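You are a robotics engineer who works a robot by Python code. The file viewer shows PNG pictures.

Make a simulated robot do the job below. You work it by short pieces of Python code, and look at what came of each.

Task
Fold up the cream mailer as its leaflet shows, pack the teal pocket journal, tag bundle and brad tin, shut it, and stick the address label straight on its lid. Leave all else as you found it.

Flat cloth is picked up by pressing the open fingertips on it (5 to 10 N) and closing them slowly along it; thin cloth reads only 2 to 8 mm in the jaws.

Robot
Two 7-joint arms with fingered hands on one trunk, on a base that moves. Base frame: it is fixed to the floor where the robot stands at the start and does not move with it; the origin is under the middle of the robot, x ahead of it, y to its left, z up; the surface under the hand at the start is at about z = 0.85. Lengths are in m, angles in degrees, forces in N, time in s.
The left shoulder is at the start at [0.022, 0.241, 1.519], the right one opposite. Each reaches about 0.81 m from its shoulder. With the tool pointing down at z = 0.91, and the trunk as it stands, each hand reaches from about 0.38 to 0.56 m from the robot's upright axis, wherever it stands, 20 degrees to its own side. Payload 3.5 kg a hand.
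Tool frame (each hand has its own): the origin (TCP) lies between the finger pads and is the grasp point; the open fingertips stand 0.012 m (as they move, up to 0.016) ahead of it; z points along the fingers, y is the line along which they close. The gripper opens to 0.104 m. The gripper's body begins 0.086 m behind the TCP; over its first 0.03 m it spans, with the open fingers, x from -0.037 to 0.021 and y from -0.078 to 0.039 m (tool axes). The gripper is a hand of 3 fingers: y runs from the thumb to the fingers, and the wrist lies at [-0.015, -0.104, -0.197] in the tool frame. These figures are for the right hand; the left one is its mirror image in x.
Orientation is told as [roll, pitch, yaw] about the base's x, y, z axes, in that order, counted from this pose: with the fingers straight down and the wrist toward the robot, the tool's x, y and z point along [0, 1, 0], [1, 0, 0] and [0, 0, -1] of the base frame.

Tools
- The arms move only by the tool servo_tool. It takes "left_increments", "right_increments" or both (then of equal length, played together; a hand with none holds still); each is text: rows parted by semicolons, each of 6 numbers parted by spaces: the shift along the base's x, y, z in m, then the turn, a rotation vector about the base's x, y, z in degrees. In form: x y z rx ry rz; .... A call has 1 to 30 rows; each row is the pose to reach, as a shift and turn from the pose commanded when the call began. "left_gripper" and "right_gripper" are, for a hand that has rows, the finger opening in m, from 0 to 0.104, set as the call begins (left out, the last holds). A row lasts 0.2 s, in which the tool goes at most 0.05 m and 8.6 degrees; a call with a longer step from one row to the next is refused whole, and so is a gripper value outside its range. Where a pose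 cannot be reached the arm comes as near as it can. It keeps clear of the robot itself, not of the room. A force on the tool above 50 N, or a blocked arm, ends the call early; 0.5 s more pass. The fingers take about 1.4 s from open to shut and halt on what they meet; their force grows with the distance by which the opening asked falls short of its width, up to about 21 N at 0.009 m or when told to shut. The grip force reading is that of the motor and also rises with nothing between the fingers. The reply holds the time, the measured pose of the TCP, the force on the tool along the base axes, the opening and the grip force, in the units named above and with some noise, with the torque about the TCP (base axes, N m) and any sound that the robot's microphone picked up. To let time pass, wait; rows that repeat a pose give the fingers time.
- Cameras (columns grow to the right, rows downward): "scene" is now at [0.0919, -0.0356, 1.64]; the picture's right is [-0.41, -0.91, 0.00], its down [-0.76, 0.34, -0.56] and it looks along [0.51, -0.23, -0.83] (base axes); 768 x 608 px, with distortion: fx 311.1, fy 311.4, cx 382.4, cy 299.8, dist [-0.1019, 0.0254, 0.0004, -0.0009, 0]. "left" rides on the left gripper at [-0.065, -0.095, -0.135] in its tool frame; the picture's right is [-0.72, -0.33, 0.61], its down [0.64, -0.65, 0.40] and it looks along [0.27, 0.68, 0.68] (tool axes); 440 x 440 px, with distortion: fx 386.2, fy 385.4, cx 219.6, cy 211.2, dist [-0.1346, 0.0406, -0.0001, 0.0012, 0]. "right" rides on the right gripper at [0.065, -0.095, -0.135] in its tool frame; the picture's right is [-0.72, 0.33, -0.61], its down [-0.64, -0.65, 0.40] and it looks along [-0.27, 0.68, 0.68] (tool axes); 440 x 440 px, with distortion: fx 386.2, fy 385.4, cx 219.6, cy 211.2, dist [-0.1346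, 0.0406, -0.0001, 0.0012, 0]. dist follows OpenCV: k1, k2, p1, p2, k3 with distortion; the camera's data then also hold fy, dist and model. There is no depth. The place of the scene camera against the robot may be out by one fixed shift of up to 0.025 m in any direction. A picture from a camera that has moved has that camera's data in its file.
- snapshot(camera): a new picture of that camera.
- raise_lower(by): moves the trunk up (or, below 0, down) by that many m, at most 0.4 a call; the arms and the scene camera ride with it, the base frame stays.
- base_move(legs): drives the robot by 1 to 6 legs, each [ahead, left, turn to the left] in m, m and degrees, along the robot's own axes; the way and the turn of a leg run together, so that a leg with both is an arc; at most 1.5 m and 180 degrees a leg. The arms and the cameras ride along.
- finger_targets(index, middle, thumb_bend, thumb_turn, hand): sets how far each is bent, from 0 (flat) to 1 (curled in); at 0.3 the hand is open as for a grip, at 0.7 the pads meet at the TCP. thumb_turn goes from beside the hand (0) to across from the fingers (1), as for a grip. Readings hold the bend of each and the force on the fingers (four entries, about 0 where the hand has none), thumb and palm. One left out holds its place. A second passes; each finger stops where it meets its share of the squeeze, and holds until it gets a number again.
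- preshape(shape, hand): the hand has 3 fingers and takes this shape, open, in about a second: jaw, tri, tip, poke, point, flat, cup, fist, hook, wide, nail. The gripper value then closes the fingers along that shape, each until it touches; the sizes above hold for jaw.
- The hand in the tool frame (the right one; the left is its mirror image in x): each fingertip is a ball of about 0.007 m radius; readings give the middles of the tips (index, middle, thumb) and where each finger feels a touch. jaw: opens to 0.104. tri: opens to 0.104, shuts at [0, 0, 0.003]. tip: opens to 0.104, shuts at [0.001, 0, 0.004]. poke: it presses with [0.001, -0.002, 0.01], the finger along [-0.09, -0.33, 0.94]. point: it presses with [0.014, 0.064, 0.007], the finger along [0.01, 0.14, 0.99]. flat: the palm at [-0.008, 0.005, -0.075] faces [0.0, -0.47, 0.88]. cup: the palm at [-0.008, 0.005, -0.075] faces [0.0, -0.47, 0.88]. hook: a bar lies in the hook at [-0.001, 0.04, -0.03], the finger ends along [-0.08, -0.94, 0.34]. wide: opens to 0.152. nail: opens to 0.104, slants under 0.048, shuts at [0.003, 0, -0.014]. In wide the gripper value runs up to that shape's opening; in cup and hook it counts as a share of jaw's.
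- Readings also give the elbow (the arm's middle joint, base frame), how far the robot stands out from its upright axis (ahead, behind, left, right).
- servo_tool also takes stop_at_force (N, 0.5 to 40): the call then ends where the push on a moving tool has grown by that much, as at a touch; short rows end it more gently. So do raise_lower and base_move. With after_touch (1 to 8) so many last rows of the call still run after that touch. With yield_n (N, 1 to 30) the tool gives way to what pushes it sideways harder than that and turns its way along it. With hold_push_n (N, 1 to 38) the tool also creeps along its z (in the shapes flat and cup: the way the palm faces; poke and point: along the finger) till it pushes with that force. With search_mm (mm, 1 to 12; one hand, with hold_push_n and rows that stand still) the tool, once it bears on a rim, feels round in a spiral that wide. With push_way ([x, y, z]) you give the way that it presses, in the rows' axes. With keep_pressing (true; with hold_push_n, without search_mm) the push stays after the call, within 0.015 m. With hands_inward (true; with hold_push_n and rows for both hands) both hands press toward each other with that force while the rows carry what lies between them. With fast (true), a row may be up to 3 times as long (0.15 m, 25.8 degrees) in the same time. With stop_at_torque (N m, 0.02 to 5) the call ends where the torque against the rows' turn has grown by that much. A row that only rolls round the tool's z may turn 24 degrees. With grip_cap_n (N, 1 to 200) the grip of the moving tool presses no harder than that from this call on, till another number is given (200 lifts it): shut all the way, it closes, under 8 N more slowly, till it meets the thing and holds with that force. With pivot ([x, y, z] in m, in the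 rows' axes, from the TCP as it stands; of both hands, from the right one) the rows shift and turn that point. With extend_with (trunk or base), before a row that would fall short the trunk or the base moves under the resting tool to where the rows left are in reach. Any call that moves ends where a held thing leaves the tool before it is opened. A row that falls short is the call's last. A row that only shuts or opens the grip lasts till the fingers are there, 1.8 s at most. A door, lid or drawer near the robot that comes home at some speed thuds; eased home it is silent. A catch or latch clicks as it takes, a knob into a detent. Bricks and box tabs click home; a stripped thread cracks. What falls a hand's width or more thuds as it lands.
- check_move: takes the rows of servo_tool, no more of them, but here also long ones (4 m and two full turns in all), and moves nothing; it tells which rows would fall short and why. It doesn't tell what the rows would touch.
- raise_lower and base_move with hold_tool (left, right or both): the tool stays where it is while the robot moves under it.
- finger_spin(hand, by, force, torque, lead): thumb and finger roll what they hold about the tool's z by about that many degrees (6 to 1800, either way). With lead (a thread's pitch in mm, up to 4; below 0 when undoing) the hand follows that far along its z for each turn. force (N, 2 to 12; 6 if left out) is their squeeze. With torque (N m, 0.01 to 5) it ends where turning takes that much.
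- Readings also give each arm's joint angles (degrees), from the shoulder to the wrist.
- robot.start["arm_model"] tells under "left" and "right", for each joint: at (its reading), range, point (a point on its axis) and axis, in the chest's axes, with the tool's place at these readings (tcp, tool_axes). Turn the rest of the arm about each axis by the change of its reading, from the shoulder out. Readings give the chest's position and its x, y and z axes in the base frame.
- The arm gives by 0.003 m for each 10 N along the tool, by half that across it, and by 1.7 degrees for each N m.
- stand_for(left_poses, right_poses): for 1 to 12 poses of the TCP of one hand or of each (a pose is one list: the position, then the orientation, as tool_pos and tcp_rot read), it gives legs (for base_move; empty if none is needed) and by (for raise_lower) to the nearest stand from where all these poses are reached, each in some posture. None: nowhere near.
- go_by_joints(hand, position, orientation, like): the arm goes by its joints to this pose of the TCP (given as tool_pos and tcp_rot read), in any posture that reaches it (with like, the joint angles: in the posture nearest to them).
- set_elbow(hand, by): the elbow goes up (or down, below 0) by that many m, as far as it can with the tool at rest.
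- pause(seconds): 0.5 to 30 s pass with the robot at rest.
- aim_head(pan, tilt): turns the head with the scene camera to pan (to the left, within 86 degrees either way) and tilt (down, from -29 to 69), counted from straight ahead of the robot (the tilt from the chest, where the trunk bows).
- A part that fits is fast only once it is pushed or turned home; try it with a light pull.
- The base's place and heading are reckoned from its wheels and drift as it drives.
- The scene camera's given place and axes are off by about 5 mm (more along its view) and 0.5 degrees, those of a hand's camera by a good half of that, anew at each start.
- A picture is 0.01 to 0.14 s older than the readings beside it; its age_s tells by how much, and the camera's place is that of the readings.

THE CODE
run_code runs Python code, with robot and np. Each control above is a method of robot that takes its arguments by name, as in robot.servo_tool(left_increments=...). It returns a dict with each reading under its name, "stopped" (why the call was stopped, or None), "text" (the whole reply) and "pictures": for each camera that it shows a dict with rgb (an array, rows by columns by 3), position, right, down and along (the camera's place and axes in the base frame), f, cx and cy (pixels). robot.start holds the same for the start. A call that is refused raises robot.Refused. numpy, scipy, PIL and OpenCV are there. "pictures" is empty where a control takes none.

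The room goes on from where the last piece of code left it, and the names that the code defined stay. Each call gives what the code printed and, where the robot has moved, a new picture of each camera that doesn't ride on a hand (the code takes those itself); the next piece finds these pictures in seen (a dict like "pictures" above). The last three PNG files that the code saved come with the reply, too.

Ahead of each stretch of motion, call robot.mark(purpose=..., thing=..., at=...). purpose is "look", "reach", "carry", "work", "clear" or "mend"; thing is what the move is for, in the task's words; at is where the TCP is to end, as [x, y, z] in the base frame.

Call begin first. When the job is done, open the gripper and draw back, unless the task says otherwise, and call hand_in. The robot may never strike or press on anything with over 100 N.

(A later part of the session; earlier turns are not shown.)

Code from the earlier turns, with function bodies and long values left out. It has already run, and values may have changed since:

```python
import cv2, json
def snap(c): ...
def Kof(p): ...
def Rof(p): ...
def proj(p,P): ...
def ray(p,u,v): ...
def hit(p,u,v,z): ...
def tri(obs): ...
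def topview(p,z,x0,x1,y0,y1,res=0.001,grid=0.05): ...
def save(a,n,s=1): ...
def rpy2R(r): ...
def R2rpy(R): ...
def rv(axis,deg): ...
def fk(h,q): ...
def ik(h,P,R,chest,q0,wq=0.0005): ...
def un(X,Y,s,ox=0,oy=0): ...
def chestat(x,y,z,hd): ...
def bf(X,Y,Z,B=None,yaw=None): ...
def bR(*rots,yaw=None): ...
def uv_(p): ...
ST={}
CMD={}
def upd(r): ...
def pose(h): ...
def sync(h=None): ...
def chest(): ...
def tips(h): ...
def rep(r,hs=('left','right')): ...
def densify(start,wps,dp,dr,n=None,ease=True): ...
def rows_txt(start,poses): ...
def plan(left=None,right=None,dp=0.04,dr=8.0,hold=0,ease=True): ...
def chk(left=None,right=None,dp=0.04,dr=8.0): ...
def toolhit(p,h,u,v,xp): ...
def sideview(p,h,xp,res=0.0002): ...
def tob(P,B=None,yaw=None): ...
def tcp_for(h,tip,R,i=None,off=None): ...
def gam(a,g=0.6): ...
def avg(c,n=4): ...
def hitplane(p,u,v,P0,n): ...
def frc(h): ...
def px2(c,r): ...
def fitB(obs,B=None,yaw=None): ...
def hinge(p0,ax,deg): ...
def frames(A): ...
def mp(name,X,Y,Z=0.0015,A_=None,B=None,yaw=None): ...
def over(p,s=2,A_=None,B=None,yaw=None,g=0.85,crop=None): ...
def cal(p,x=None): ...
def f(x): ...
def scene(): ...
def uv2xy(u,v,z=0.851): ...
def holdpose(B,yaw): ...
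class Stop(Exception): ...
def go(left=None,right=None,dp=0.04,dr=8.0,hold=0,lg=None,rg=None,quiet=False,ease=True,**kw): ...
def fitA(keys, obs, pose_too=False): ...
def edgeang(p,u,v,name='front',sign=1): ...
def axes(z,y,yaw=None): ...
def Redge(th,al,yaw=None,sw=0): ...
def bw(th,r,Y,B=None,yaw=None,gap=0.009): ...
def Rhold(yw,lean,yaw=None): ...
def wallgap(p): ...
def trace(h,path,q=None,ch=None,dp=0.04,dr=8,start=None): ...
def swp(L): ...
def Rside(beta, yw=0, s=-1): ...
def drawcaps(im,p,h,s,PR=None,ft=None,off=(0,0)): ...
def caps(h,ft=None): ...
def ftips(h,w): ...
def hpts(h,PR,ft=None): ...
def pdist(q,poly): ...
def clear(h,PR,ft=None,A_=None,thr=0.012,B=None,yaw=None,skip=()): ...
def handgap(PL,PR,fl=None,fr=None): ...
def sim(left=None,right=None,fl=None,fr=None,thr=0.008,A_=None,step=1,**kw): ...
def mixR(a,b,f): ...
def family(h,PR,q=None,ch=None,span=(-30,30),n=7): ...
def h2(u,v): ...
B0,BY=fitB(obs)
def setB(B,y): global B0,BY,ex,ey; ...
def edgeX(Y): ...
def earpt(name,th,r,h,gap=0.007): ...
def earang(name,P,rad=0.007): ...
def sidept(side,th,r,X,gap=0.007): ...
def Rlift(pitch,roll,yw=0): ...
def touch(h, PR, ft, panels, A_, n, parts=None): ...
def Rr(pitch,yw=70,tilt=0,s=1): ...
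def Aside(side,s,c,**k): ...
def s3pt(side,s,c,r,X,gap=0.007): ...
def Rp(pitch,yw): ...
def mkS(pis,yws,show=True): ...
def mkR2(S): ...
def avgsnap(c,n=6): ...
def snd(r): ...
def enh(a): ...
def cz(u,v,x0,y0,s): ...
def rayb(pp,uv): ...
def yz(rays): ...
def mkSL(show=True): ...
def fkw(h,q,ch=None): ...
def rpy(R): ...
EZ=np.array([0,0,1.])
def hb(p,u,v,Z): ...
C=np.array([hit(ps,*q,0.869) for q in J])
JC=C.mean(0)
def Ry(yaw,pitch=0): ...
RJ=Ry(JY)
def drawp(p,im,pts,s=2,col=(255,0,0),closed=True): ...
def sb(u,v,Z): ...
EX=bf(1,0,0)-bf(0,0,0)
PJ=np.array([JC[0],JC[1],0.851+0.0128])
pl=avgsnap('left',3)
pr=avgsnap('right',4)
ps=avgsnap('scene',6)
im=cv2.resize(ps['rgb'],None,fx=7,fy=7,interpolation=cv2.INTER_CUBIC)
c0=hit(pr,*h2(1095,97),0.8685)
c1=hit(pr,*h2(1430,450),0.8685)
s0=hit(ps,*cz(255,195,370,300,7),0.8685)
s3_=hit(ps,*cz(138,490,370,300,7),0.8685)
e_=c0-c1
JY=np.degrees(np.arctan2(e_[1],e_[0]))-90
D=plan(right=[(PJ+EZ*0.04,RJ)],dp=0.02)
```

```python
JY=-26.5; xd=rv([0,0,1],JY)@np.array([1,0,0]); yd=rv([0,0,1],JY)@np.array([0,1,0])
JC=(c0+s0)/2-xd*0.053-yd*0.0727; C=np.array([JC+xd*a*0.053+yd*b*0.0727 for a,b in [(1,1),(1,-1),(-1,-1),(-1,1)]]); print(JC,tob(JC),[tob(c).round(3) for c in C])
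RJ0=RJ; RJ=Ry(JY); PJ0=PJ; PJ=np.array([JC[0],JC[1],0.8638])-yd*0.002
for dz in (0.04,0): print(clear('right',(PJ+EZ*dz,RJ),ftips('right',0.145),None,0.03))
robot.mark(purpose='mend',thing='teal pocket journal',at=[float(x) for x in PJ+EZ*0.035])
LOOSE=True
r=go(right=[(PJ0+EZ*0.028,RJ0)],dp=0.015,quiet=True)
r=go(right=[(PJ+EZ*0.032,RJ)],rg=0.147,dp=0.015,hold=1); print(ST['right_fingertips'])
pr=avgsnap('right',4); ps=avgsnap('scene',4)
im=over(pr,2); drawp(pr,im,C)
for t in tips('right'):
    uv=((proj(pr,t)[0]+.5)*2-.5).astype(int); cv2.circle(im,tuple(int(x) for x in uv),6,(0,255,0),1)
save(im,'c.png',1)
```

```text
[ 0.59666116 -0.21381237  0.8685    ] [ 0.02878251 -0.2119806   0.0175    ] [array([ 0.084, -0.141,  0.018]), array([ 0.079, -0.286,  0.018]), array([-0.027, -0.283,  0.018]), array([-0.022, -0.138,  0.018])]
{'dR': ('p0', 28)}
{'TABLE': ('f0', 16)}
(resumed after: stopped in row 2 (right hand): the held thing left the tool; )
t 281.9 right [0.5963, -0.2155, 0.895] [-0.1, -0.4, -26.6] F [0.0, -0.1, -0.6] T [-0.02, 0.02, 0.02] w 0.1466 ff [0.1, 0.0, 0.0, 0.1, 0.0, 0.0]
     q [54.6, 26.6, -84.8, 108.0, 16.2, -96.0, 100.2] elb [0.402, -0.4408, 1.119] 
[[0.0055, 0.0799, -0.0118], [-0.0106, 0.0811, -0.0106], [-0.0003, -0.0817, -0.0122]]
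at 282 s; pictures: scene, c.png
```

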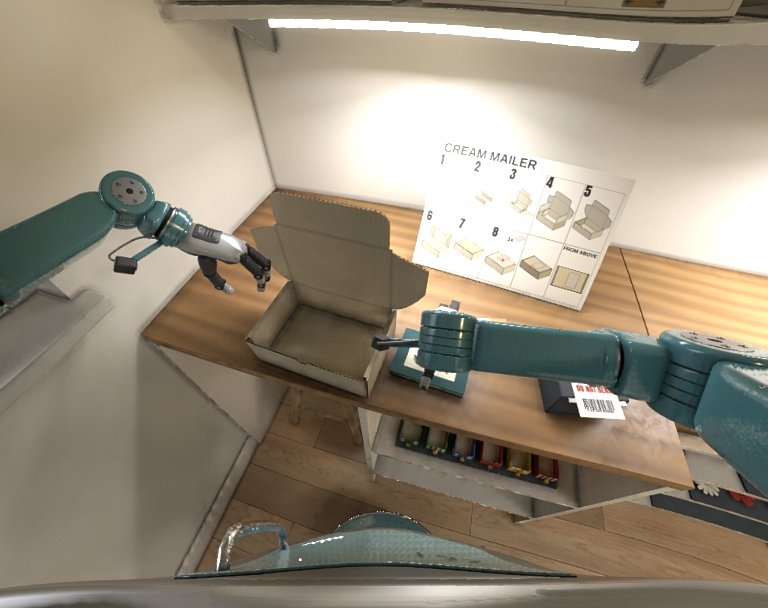

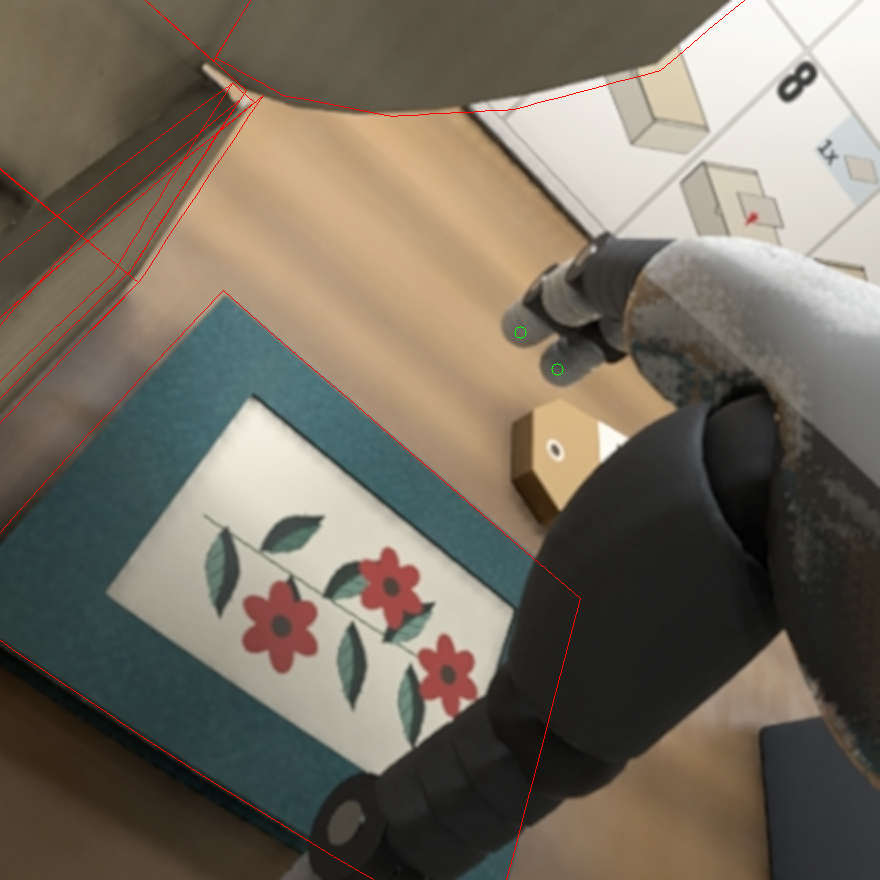

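```python
robot.mark(purpose='reach',thing='teal pocket journal',at=[float(x) for x in PJ])
r=go(right=[(PJ,RJ)],dp=0.012,stop_at_force=3); print(ST['right_fingertips'],np.array(tips('right'))[:,2]-0.851)
pr=avgsnap('right',4)
im=over(pr,2); drawp(pr,im,C)
save(im,'c.png',1)
```

```text
t 283.6 right [0.5967, -0.2156, 0.8639] [-0.1, -0.4, -26.6] F [-0.6, 0.8, 0.2] T [0.0, 0.0, 0.0] w 0.1466 ff [0.0, 0.0, 0.0, 0.0, 0.0, 0.0]
     q [51.7, 25.7, -86.1, 103.3, 13.0, -91.7, 101.0] elb [0.3948, -0.4381, 1.1027] 
[[0.0055, 0.0799, -0.0118], [-0.0106, 0.0811, -0.0106], [-0.0003, -0.0817, -0.0122]] [0.0252479  0.02408441 0.02452984]
at 284 s; pictures: scene, c.png
```

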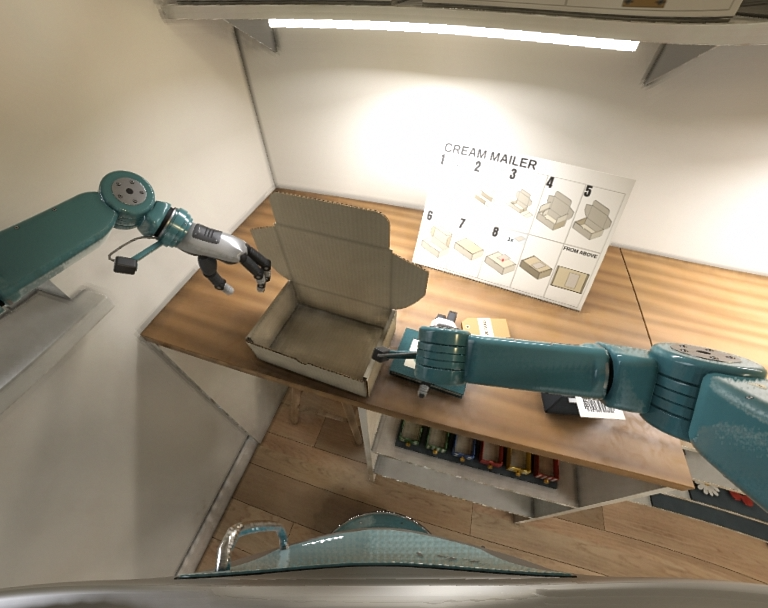

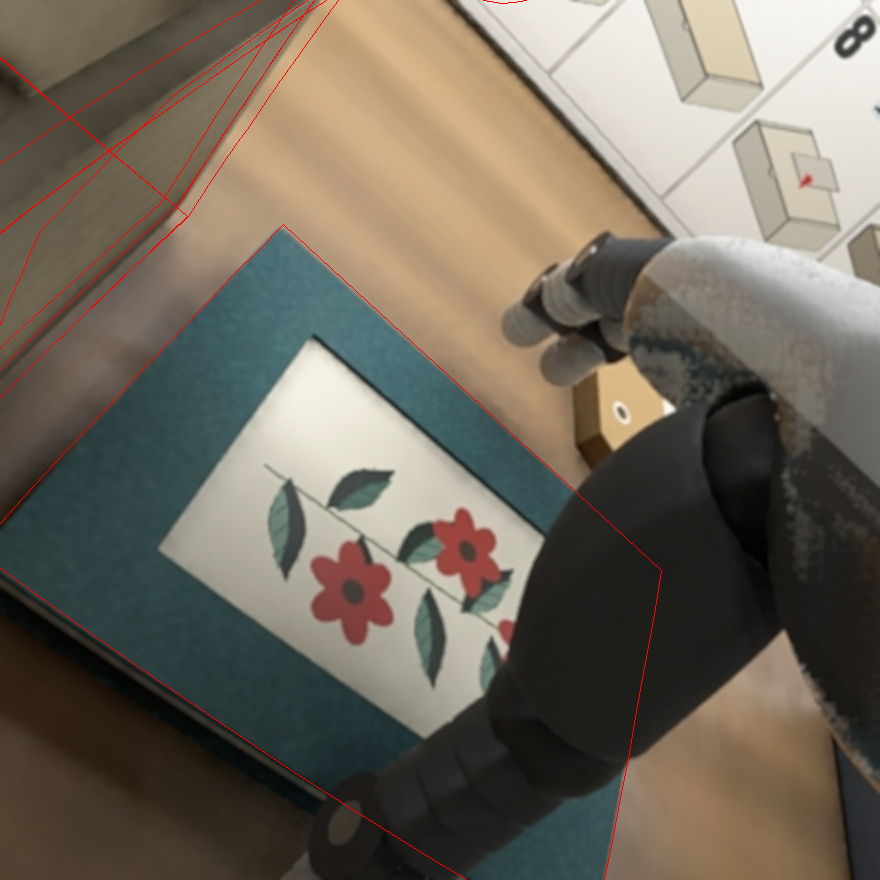

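```python
PJ=PJ-EZ*0.0015
r=go(right=[(PJ,RJ)],rg=0.116,hold=2); print(ST['right_fingertips'],np.array(tips('right'))[:,2]-0.851)
pr=avgsnap('right',3)
im=over(pr,2); drawp(pr,im,C)
save(im,'c.png',1)
```

```text
left_mean force [-0.07, -0.15, 0.21]
   right_mean force [0.62, -0.08, -0.14]
t 284.6 right [0.5976, -0.2159, 0.8634] [-0.1, -0.4, -26.6] F [-0.4, 0.1, 0.2] T [0.01, 0.01, 0.0] w 0.1216 ff [0.0, 0.0, 0.0, 0.1, 0.1, 0.0]
     q [51.7, 25.6, -86.1, 102.9, 12.9, -91.3, 100.9] elb [0.3948, -0.4381, 1.1027] 
[[0.0056, 0.0639, -0.0013], [-0.0107, 0.0656, 0.0], [0.0, -0.0675, -0.0018]] [0.0141363  0.01287665 0.01372872]
at 285 s; pictures: scene, c.png
```

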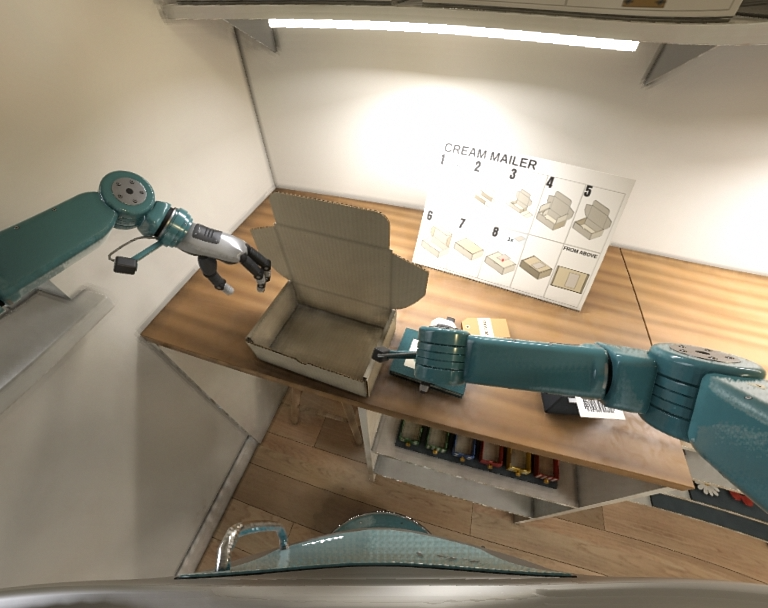

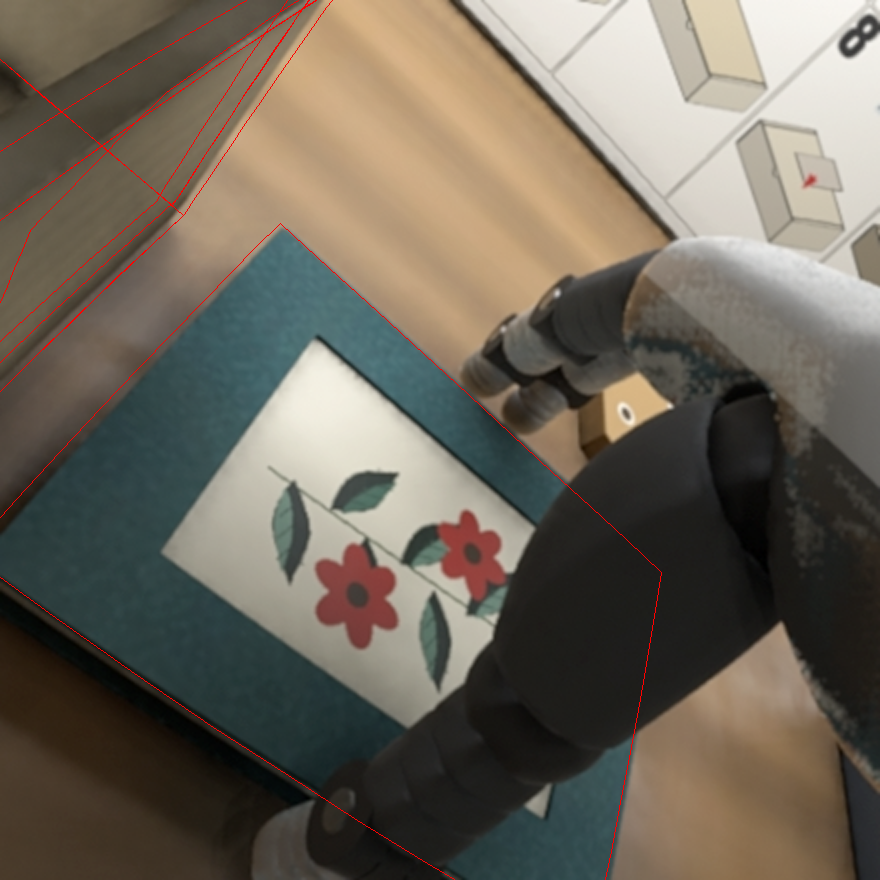

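```python
PJ=PJ-EZ*0.0015
r=go(right=[(PJ,RJ)],rg=0.094,hold=4,grip_cap_n=16); print(ST['right_fingertips'],np.array(tips('right'))[:,2]-0.851,ST['right_grasp_force'])
pr=avgsnap('right',3); pl=avgsnap('left',3); ps=avgsnap('scene',6)
im=over(pr,2); drawp(pr,im,C)
save(np.hstack([over(pl,2),im]),'c.png',1)
```

```text
left_mean force [0.23, -0.29, 0.1]
   right_mean force [-1.6, -0.06, 3.58]
   right_touch [[0.0059, 0.0533, -0.0044], [-0.0109, 0.0526, 0.0041], [-0.0005, -0.0539, -0.0054]]
t 286.1 right [0.5961, -0.215, 0.8627] [0.0, 0.0, -26.3] F [-1.7, -0.6, 5.5] T [0.02, 0.02, -0.03] w 0.0974 ff [7.9, 4.7, 0.0, 0.0, 14.3, 0.0]
     q [51.7, 25.6, -86.0, 102.9, 13.2, -91.1, 100.7] elb [0.3948, -0.4381, 1.1027] 
[[0.0061, 0.0611, 0.0017], [-0.0106, 0.0587, 0.0043], [0.0, -0.06, 0.0009]] [0.01   0.0074 0.0108] 9.3
at 286 s; pictures: scene, c.png
```

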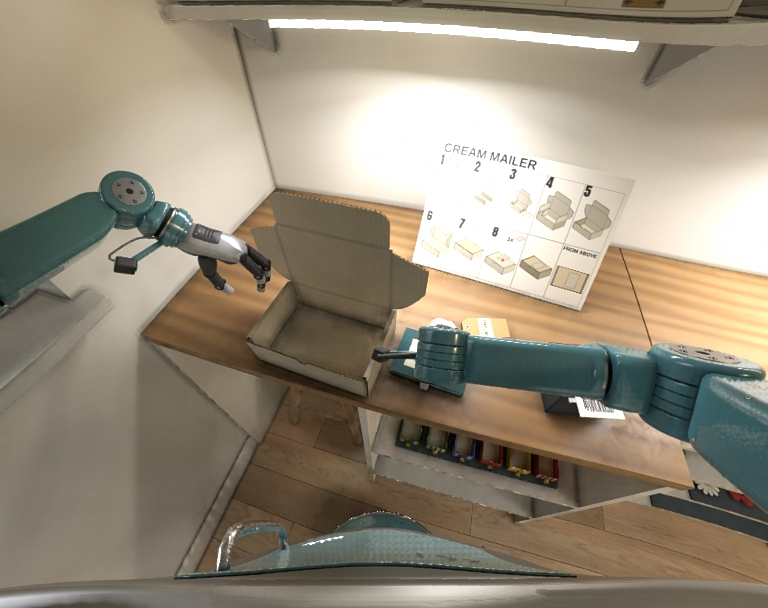

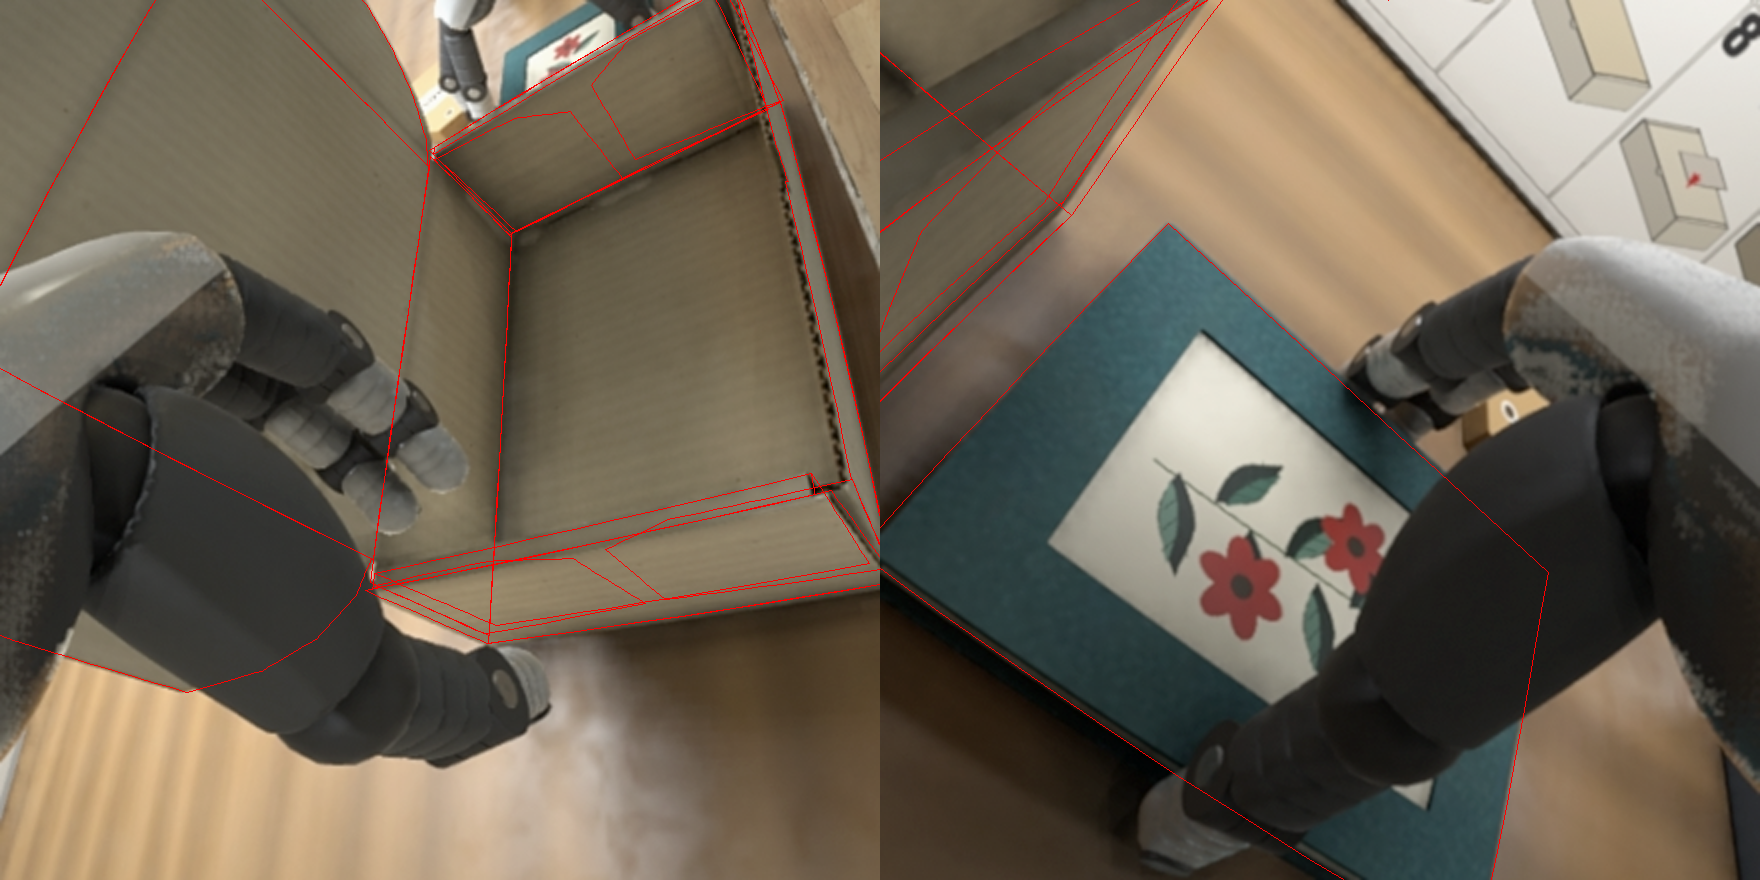

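```python
LOOSE=False
Rb=Rp(0,0); pj=tob(PJ)
path=[(PJ+EZ*0.018,RJ),(bf(0.0,pj[1],0.052),RJ),(bf(-0.016,pj[1]+0.002,0.098),Rb),(bf(-0.018,-0.17,0.116),Rb),(bf(-0.014,-0.03,0.118),Rb),(bf(-0.009,0.0,0.104),Rb)]
trace('right',path+[(bf(-0.004,0,0.015),Rb)])
sim(right=path+[(bf(-0.004,0,0.015),Rb)],dp=0.025,step=2,thr=0.012)
robot.mark(purpose='carry',thing='teal pocket journal',at=[float(x) for x in bf(-0.004,0,0.015)])
r=go(right=path[:1],dp=0.009); print(ST['right_fingertips'])
pr=avgsnap('right',3); im=over(pr,2); drawp(pr,im,C+EZ*0.017); save(im,'c.png',1)
```

```text
0 [ 53.  26. -85. 106.  15. -93. 100.] err 0.000 0 elb [ 0.4  -0.44  1.11] wr [ 0.5  -0.18  1.08] 
1 [  53.   26.  -85.  113.   15. -101.  102.] err 0.000 0 elb [ 0.4  -0.44  1.11] wr [ 0.47 -0.17  1.1 ] 
2 [  56.   26.  -82.  121.   19. -109.  101.] err 0.000 0 elb [ 0.41 -0.44  1.12] wr [ 0.45 -0.17  1.15] 
3 [  58.   17.  -81.  115.   21. -111.  100.] err 0.000 0 elb [ 0.43 -0.4   1.13] wr [ 0.47 -0.13  1.16] 
4 [  63.   -8.  -81.   80.   21. -103.   97.] err 0.000 0 elb [ 0.45 -0.27  1.15] wr [ 0.53 -0.    1.17] 
5 [ 64. -14. -81.  68.  20. -97.  95.] err 0.000 0 elb [ 0.45 -0.24  1.15] wr [0.55 0.02 1.15] 
6 [ 57. -18. -87.  52.  16. -83.  97.] err 0.000 0 elb [ 0.43 -0.22  1.13] wr [0.55 0.02 1.06] 
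0 R[ 0.029 -0.214  0.013] {'TABLE': ('f1', 1)}  
2 R[ 0.022 -0.214  0.033] {}  
4 R[-0.005 -0.213  0.067] {}  
6 R[-0.017 -0.197  0.104] {}  
8 R[-0.017 -0.151  0.116] {}  
10 R[-0.016 -0.101  0.117] {}  
12 R[-0.015 -0.052  0.118] {}  
14 R[-0.01  -0.006  0.107] {}  
16 R[-0.007  0.     0.062] {'front': ('t2', 10)}  
18 R[-0.005 -0.     0.027] {'front': ('t2', 9)}  
20 R[-0.004 -0.     0.015] {'base': ('f1', 0), 'front': ('t2', 8), 'TABLE': ('f1', 3)}  
   right_touch [[0.0068, 0.0516, -0.0046], [-0.0114, 0.0517, 0.0038], [-0.0008, -0.0548, -0.0058]]
t 287.0 right [0.5956, -0.2154, 0.8781] [0.0, -0.1, -26.3] F [0.0, 0.0, -1.0] T [0.03, 0.02, 0.02] w 0.1074 ff [9.3, 5.4, 0.1, 0.1, 15.1, 0.0]
     q [53.4, 26.2, -86.0, 105.5, 14.8, -93.3, 100.9] elb [0.3987, -0.4432, 1.1098] 
[[0.0059, 0.0576, 0.0028], [-0.0114, 0.0569, 0.0036], [-0.0009, -0.0606, 0.0003]]
at 287 s; pictures: scene, c.png
```

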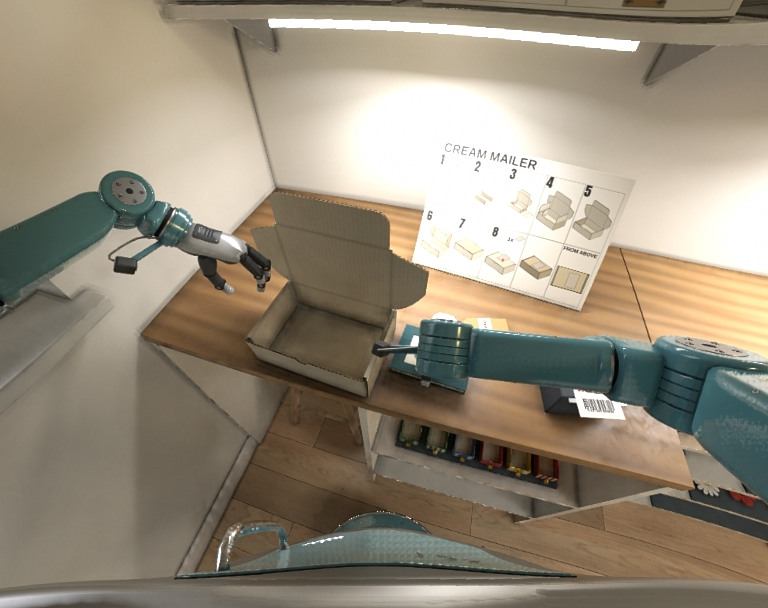

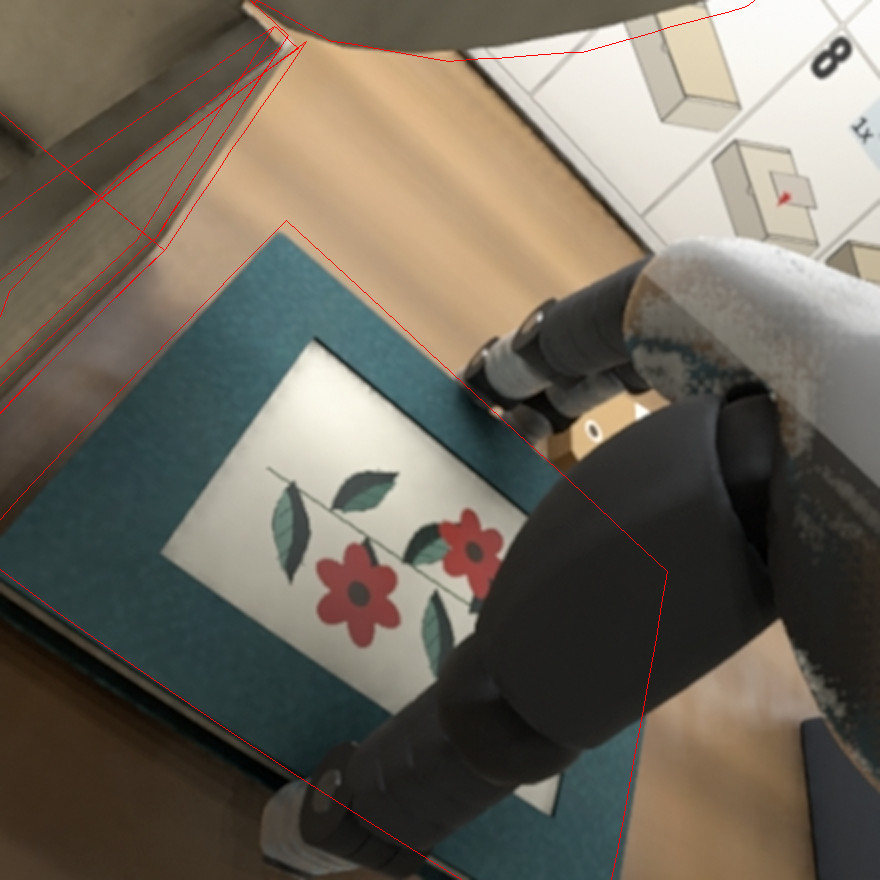

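```python
r=go(right=path[1:],dp=0.028); print(ST['right_fingertips'])
pr=avgsnap('right',3); pl=avgsnap('left',3); ps=avgsnap('scene',4)
Pn,Rn=pose('right'); Cn=np.array([Pn+Rn@(RJ.T@(c-PJ)) for c in C])
im=over(pr,2); drawp(pr,im,Cn,col=(0,255,0)); il=over(pl,2); drawp(pl,il,Cn,col=(0,255,0)); save(np.hstack([il,im]),'c.png',1)
```

```text
right_touch [[0.0058, 0.0522, -0.0032], [-0.0107, 0.0525, 0.0035], [-0.0003, -0.0544, -0.0033]]
t 290.3 right [0.6499, -0.0054, 0.9533] [0.0, 0.0, -24.5] F [0.0, 0.2, -1.9] T [0.0, -0.01, -0.01] w 0.096 ff [10.0, 6.9, 0.0, 0.0, 17.1, 0.0]
     q [67.6, -13.8, -86.8, 67.9, 26.4, -95.7, 99.3] elb [0.4559, -0.2397, 1.1704] 
[[0.0058, 0.0595, 0.0027], [-0.0114, 0.0569, 0.0036], [0.0001, -0.0594, 0.0012]]
at 290 s; pictures: scene, c.png
```

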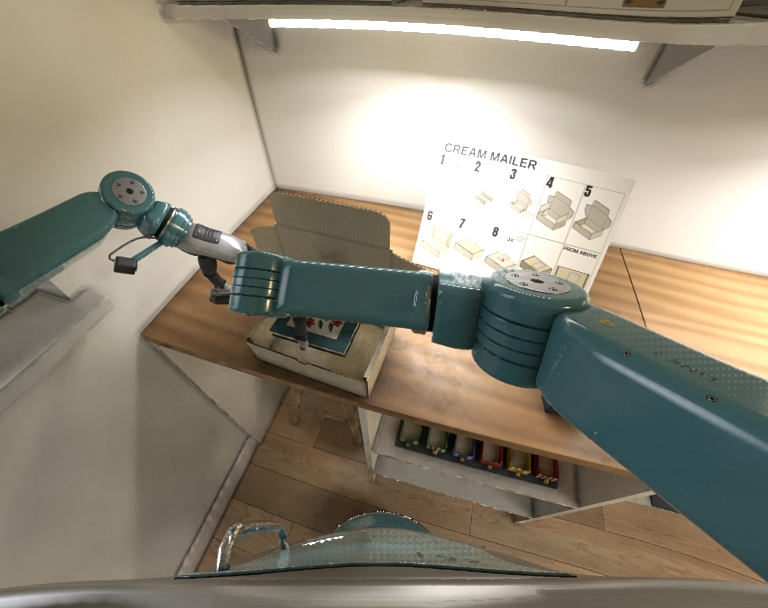

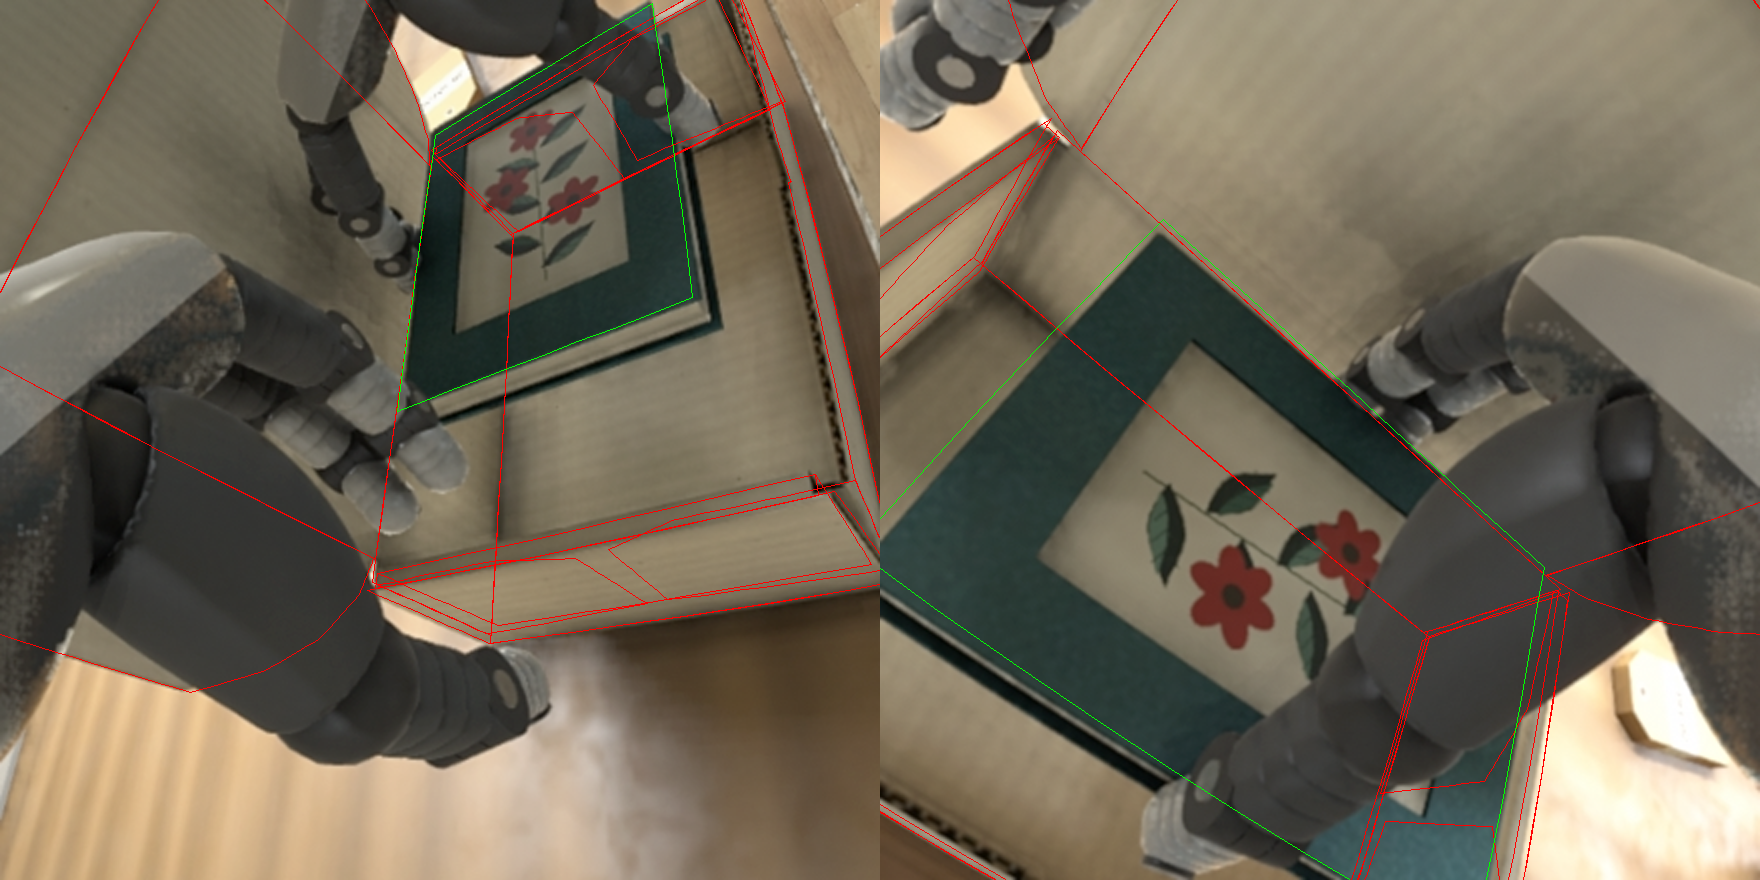

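```python
r=go(right=[(bf(-0.007,0,0.06),Rb),(bf(-0.004,0,0.028),Rb)],dp=0.02)
if np.linalg.norm(r['right_wrist_force'][:2])<3:
    r=go(right=[(bf(-0.004,0,0.0135),Rb)],dp=0.005,stop_at_force=3); print(tob(pose('right')[0]),ST['right_fingertips'])
pl=avgsnap('left',3); pr=avgsnap('right',3); save(np.hstack([over(pl,2),over(pr,2)]),'c.png',1)
```

```text
right_touch [[0.0063, 0.0515, -0.0028], [-0.0103, 0.0524, 0.0043], [0.0002, -0.0546, 0.0]]
t 291.7 right [0.6544, -0.0087, 0.8795] [0.1, 0.0, -24.5] F [0.0, 0.0, -2.6] T [0.01, 0.0, -0.01] w 0.0977 ff [6.2, 4.3, 0.0, 0.1, 10.3, 0.1]
     q [61.5, -16.4, -91.9, 55.3, 22.8, -83.9, 100.5] elb [0.4393, -0.2243, 1.1432] 
STOPPED: stopped in row 3 (right hand): the force on the tool changed by as much as was asked; the commanded pose now lies on the row's line, as far along as the tool got
   right_touch [[0.0057, 0.0521, -0.0038], [-0.0108, 0.0531, 0.0039], [0.0006, -0.0549, -0.0017]]
t 293.0 right [0.656, -0.008, 0.8689] [0.1, 0.3, -24.6] F [-1.4, -0.8, 2.4] T [0.14, 0.2, 0.04] w 0.0976 ff [12.4, 7.7, 0.0, 0.0, 20.8, 0.1]
     q [60.5, -17.2, -92.0, 52.6, 22.3, -82.0, 100.1] elb [0.4333, -0.2203, 1.1416] 
[-0.00320918 -0.0001874   0.0179    ] [[0.0059, 0.0573, 0.003], [-0.0113, 0.0568, 0.0036], [-0.0008, -0.0602, 0.0011]]
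at 293 s; pictures: scene, c.png
```

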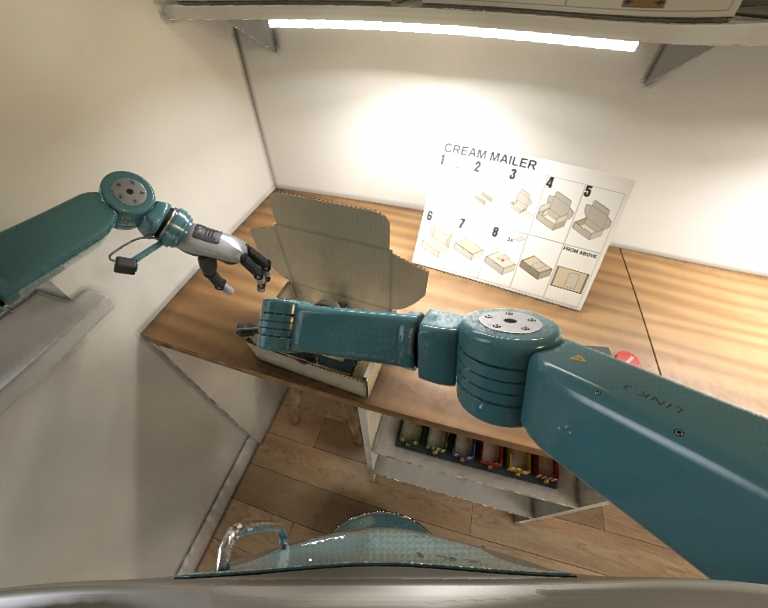

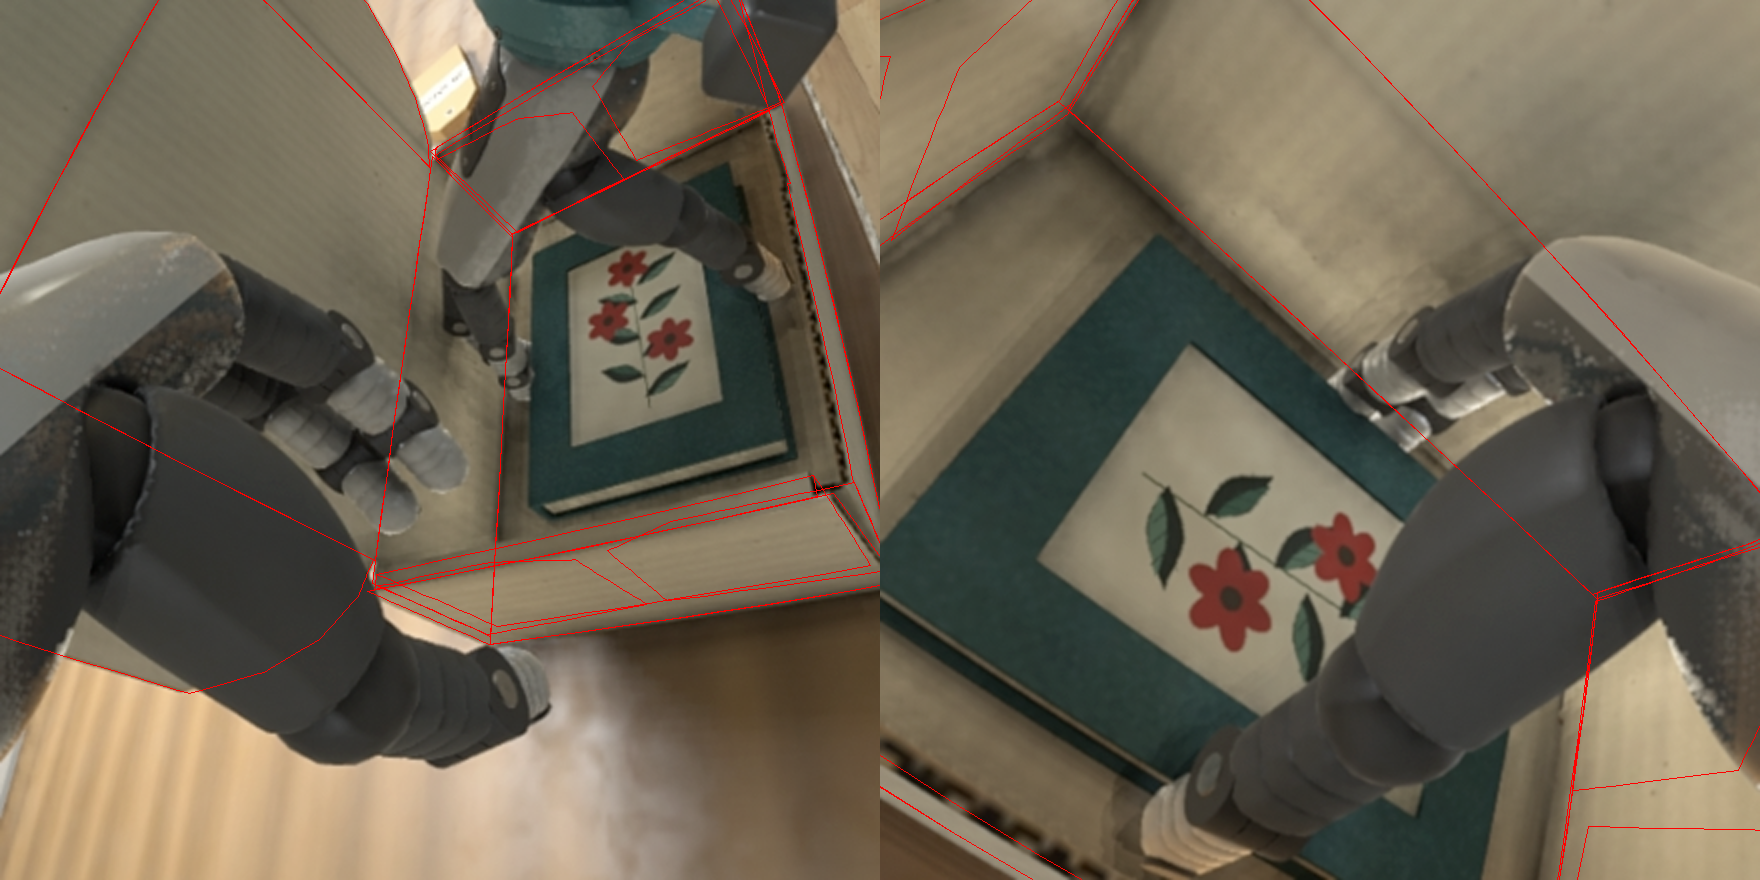

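```python
ps=avgsnap('scene',4)
ps_tag=None
print([k for k in seen])
# corners read in the 7x crop at t=279 (same camera pose)
T7=[(688,125),(950,132),(980,265),(715,259),(648,228),(640,160)]
for z in (0.862,0.866):
    Tc=np.array([hit(ps,*cz(u,v,370,300,7),z) for u,v in T7]); print(z,Tc.round(4).tolist())
b=hit(ps,*cz(972,282,370,300,7),0.851); d=ray(ps,*cz(980,265,370,300,7)); s=np.dot((b-ps['position'])[:2],d[:2])/np.dot(d[:2],d[:2]); print((ps['position']+s*d-b).round(4))
Tc=np.array([hit(ps,*cz(u,v,370,300,7),0.863) for u,v in T7])
e_=(Tc[0]-Tc[1])+(Tc[3]-Tc[2]); TYw=np.degrees(np.arctan2(e_[1],e_[0]))-90; yd=rv([0,0,1],TYw)@np.array([0,1,0]); xd=rv([0,0,1],TYw)@np.array([1,0,0])
print(TYw,((Tc-Tc[2])@xd).round(4),((Tc-Tc[2])@yd).round(4))
L=((Tc[4]+Tc[5])/2-(Tc[1]+Tc[2])/2)@yd; TC=(Tc[1]+Tc[2])/2+yd*(L/2-0.002); print(L,TC,tob(TC),uv_(TC))
```

```text
['scene']
0.862 [[0.6937, -0.3137, 0.862], [0.683, -0.3981, 0.862], [0.6329, -0.3897, 0.862], [0.6432, -0.3081, 0.862], [0.6563, -0.2906, 0.862], [0.6817, -0.2947, 0.862]]
0.866 [[0.6908, -0.312, 0.866], [0.6802, -0.3957, 0.866], [0.6305, -0.3874, 0.866], [0.6407, -0.3065, 0.866], [0.6537, -0.289, 0.866], [0.6789, -0.2931, 0.866]]
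[0.0003 0.0003 0.009 ]
-7.207076498052757 [ 0.0507  0.0507  0.     -0.      0.0107  0.0364] [ 0.0829 -0.002   0.      0.082   0.1011  0.1001]
0.10161621773709274 [ 0.6634429  -0.34487155  0.863     ] [ 0.14417622 -0.30319793  0.012     ] [ 0.743 -0.081]
at 293 s; pictures: none, as the robot has not moved
```

```python
LOOSE=True
P0=CMD['right'][0]
robot.mark(purpose='clear',thing='teal pocket journal',at=[float(x) for x in bf(-0.005,0,0.05)])
r=go(right=[(P0,Rb),(P0+EZ*0.001,Rb)],rg=0.114,hold=2,quiet=True); print(ST['right_width'],ST['right_finger forces'],ST['right_wrist_force'],ST['right_fingertips'])
if max(ST['right_finger forces'])<1.5:
    r=go(right=[(bf(-0.005,0,0.05),Rb)],dp=0.018,quiet=True); print(ST['right_wrist_force'])
    RT=Ry(TYw); PT=np.array([TC[0],TC[1],0.851+0.0128])
    path=[(bf(-0.005,-0.005,0.095),Rb),(bf(-0.003,-0.06,0.118),Rp(0,4)),(bf(0.01,-0.17,0.115),Rp(0,10)),(bf(0.06,-0.265,0.09),Rp(0,15)),(PT+EZ*0.045,RT),(PT+EZ*0.03,RT)]
    trace('right',path); sim(right=path,fr=ftips('right',0.08),step=1,thr=0.02)
```

```text
0.1136 [0.0, 0.7, 0.0, 0.1, 0.1, 0.2] [-0.8, 1.5, -0.4] [[0.0061, 0.0656, -0.001], [-0.0104, 0.0633, 0.0015], [0.0006, -0.0682, -0.0011]]
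[0.4, 0.6, 0.0]
0 [ 67. -13. -87.  68.  25. -95.  99.] err 0.000 0 elb [ 0.46 -0.24  1.16] wr [0.55 0.02 1.14] 
1 [  68.    0.  -86.   89.   27. -100.   99.] err 0.000 0 elb [ 0.47 -0.31  1.16] wr [ 0.53 -0.04  1.17] 
2 [ 66.  23. -87. 114.  27. -98.  96.] err 0.000 0 elb [ 0.44 -0.43  1.16] wr [ 0.49 -0.16  1.16] 
3 [ 65.  44. -89. 119.  26. -79.  86.] err 0.000 0 elb [ 0.38 -0.52  1.18] wr [ 0.5  -0.27  1.14] 
4 [ 66.  48. -89. 101.  30. -59.  74.] err 0.000 0 elb [ 0.37 -0.54  1.19] wr [ 0.56 -0.35  1.11] 
5 [ 64.  47. -90.  99.  29. -57.  74.] err 0.000 0 elb [ 0.37 -0.53  1.18] wr [ 0.56 -0.35  1.09] 
0 R[-0.005 -0.001  0.057] {}  
1 R[-0.005 -0.003  0.078] {}  
2 R[-0.004 -0.021  0.102] {'lid': ('p1', 19)}  
3 R[-0.003 -0.057  0.117] {'lid': ('p1', 17)}  
4 R[ 0.001 -0.096  0.117] {'lid': ('p1', 13), 'dR': ('p1', 13)}  
5 R[ 0.006 -0.135  0.116] {'lid': ('p0', 13), 'dR': ('p1', 6)}  
6 R[ 0.012 -0.173  0.114] {'dR': ('p1', -1)}  
7 R[ 0.029 -0.207  0.105] {'dR': ('p0', 6)}  
8 R[ 0.047 -0.241  0.096] {}  
9 R[ 0.069 -0.269  0.086] {}  
10 R[ 0.103 -0.285  0.073] {}  
11 R[ 0.133 -0.298  0.062] {}  
12 R[ 0.144 -0.303  0.05 ] {}  
13 R[ 0.144 -0.303  0.043] {}
at 295 s; pictures: scene
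```

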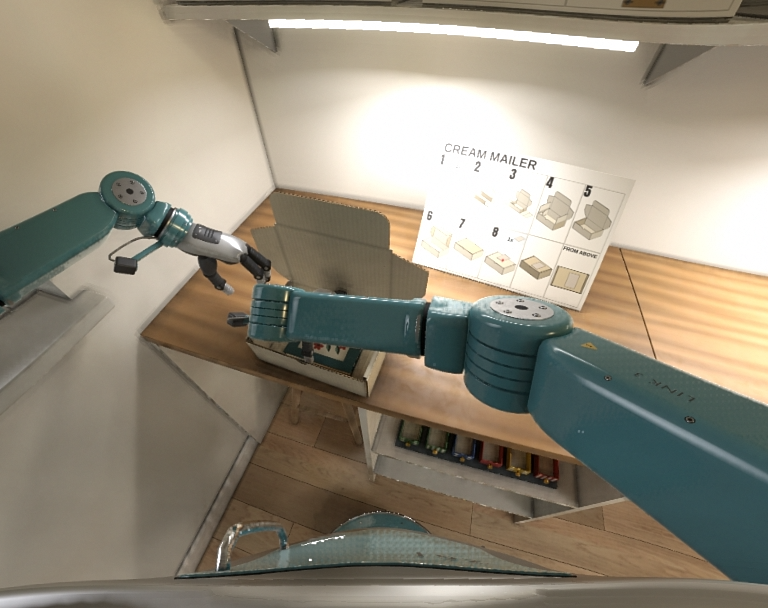

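```python
path=[(bf(-0.007,-0.005,0.095),Rb),(bf(-0.012,-0.06,0.115),Rp(0,4)),(bf(-0.012,-0.18,0.112),Rp(0,10)),(bf(0.04,-0.265,0.09),Rp(0,15)),(PT+EZ*0.045-EX*0.01,RT),(PT+EZ*0.03,RT)]
robot.mark(purpose='reach',thing='tag bundle',at=[float(x) for x in PT])
r=go(right=path,rg=0.078,dp=0.04); print(ST['right_fingertips'])
pr=avgsnap('right',4); ps=avgsnap('scene',6); pl=avgsnap('left',3)
im=over(pr,2); drawp(pr,im,Tc,col=(0,255,0)); save(np.hstack([over(pl,2),im]),'c.png',1)
```

```text
t 298.4 right [0.6619, -0.3444, 0.8935] [-0.2, -0.4, -7.2] F [0.1, 0.1, 0.5] T [-0.02, -0.01, -0.01] w 0.0791 ff [0.0, 0.1, 0.0, 0.1, 0.1, 0.1]
     q [65.7, 46.8, -91.7, 99.5, 28.0, -57.2, 76.1] elb [0.3766, -0.5353, 1.1864] 
[[0.0065, 0.045, 0.0042], [-0.0109, 0.0458, 0.0043], [0.0, -0.047, 0.0033]]
at 298 s; pictures: scene, c.png
```

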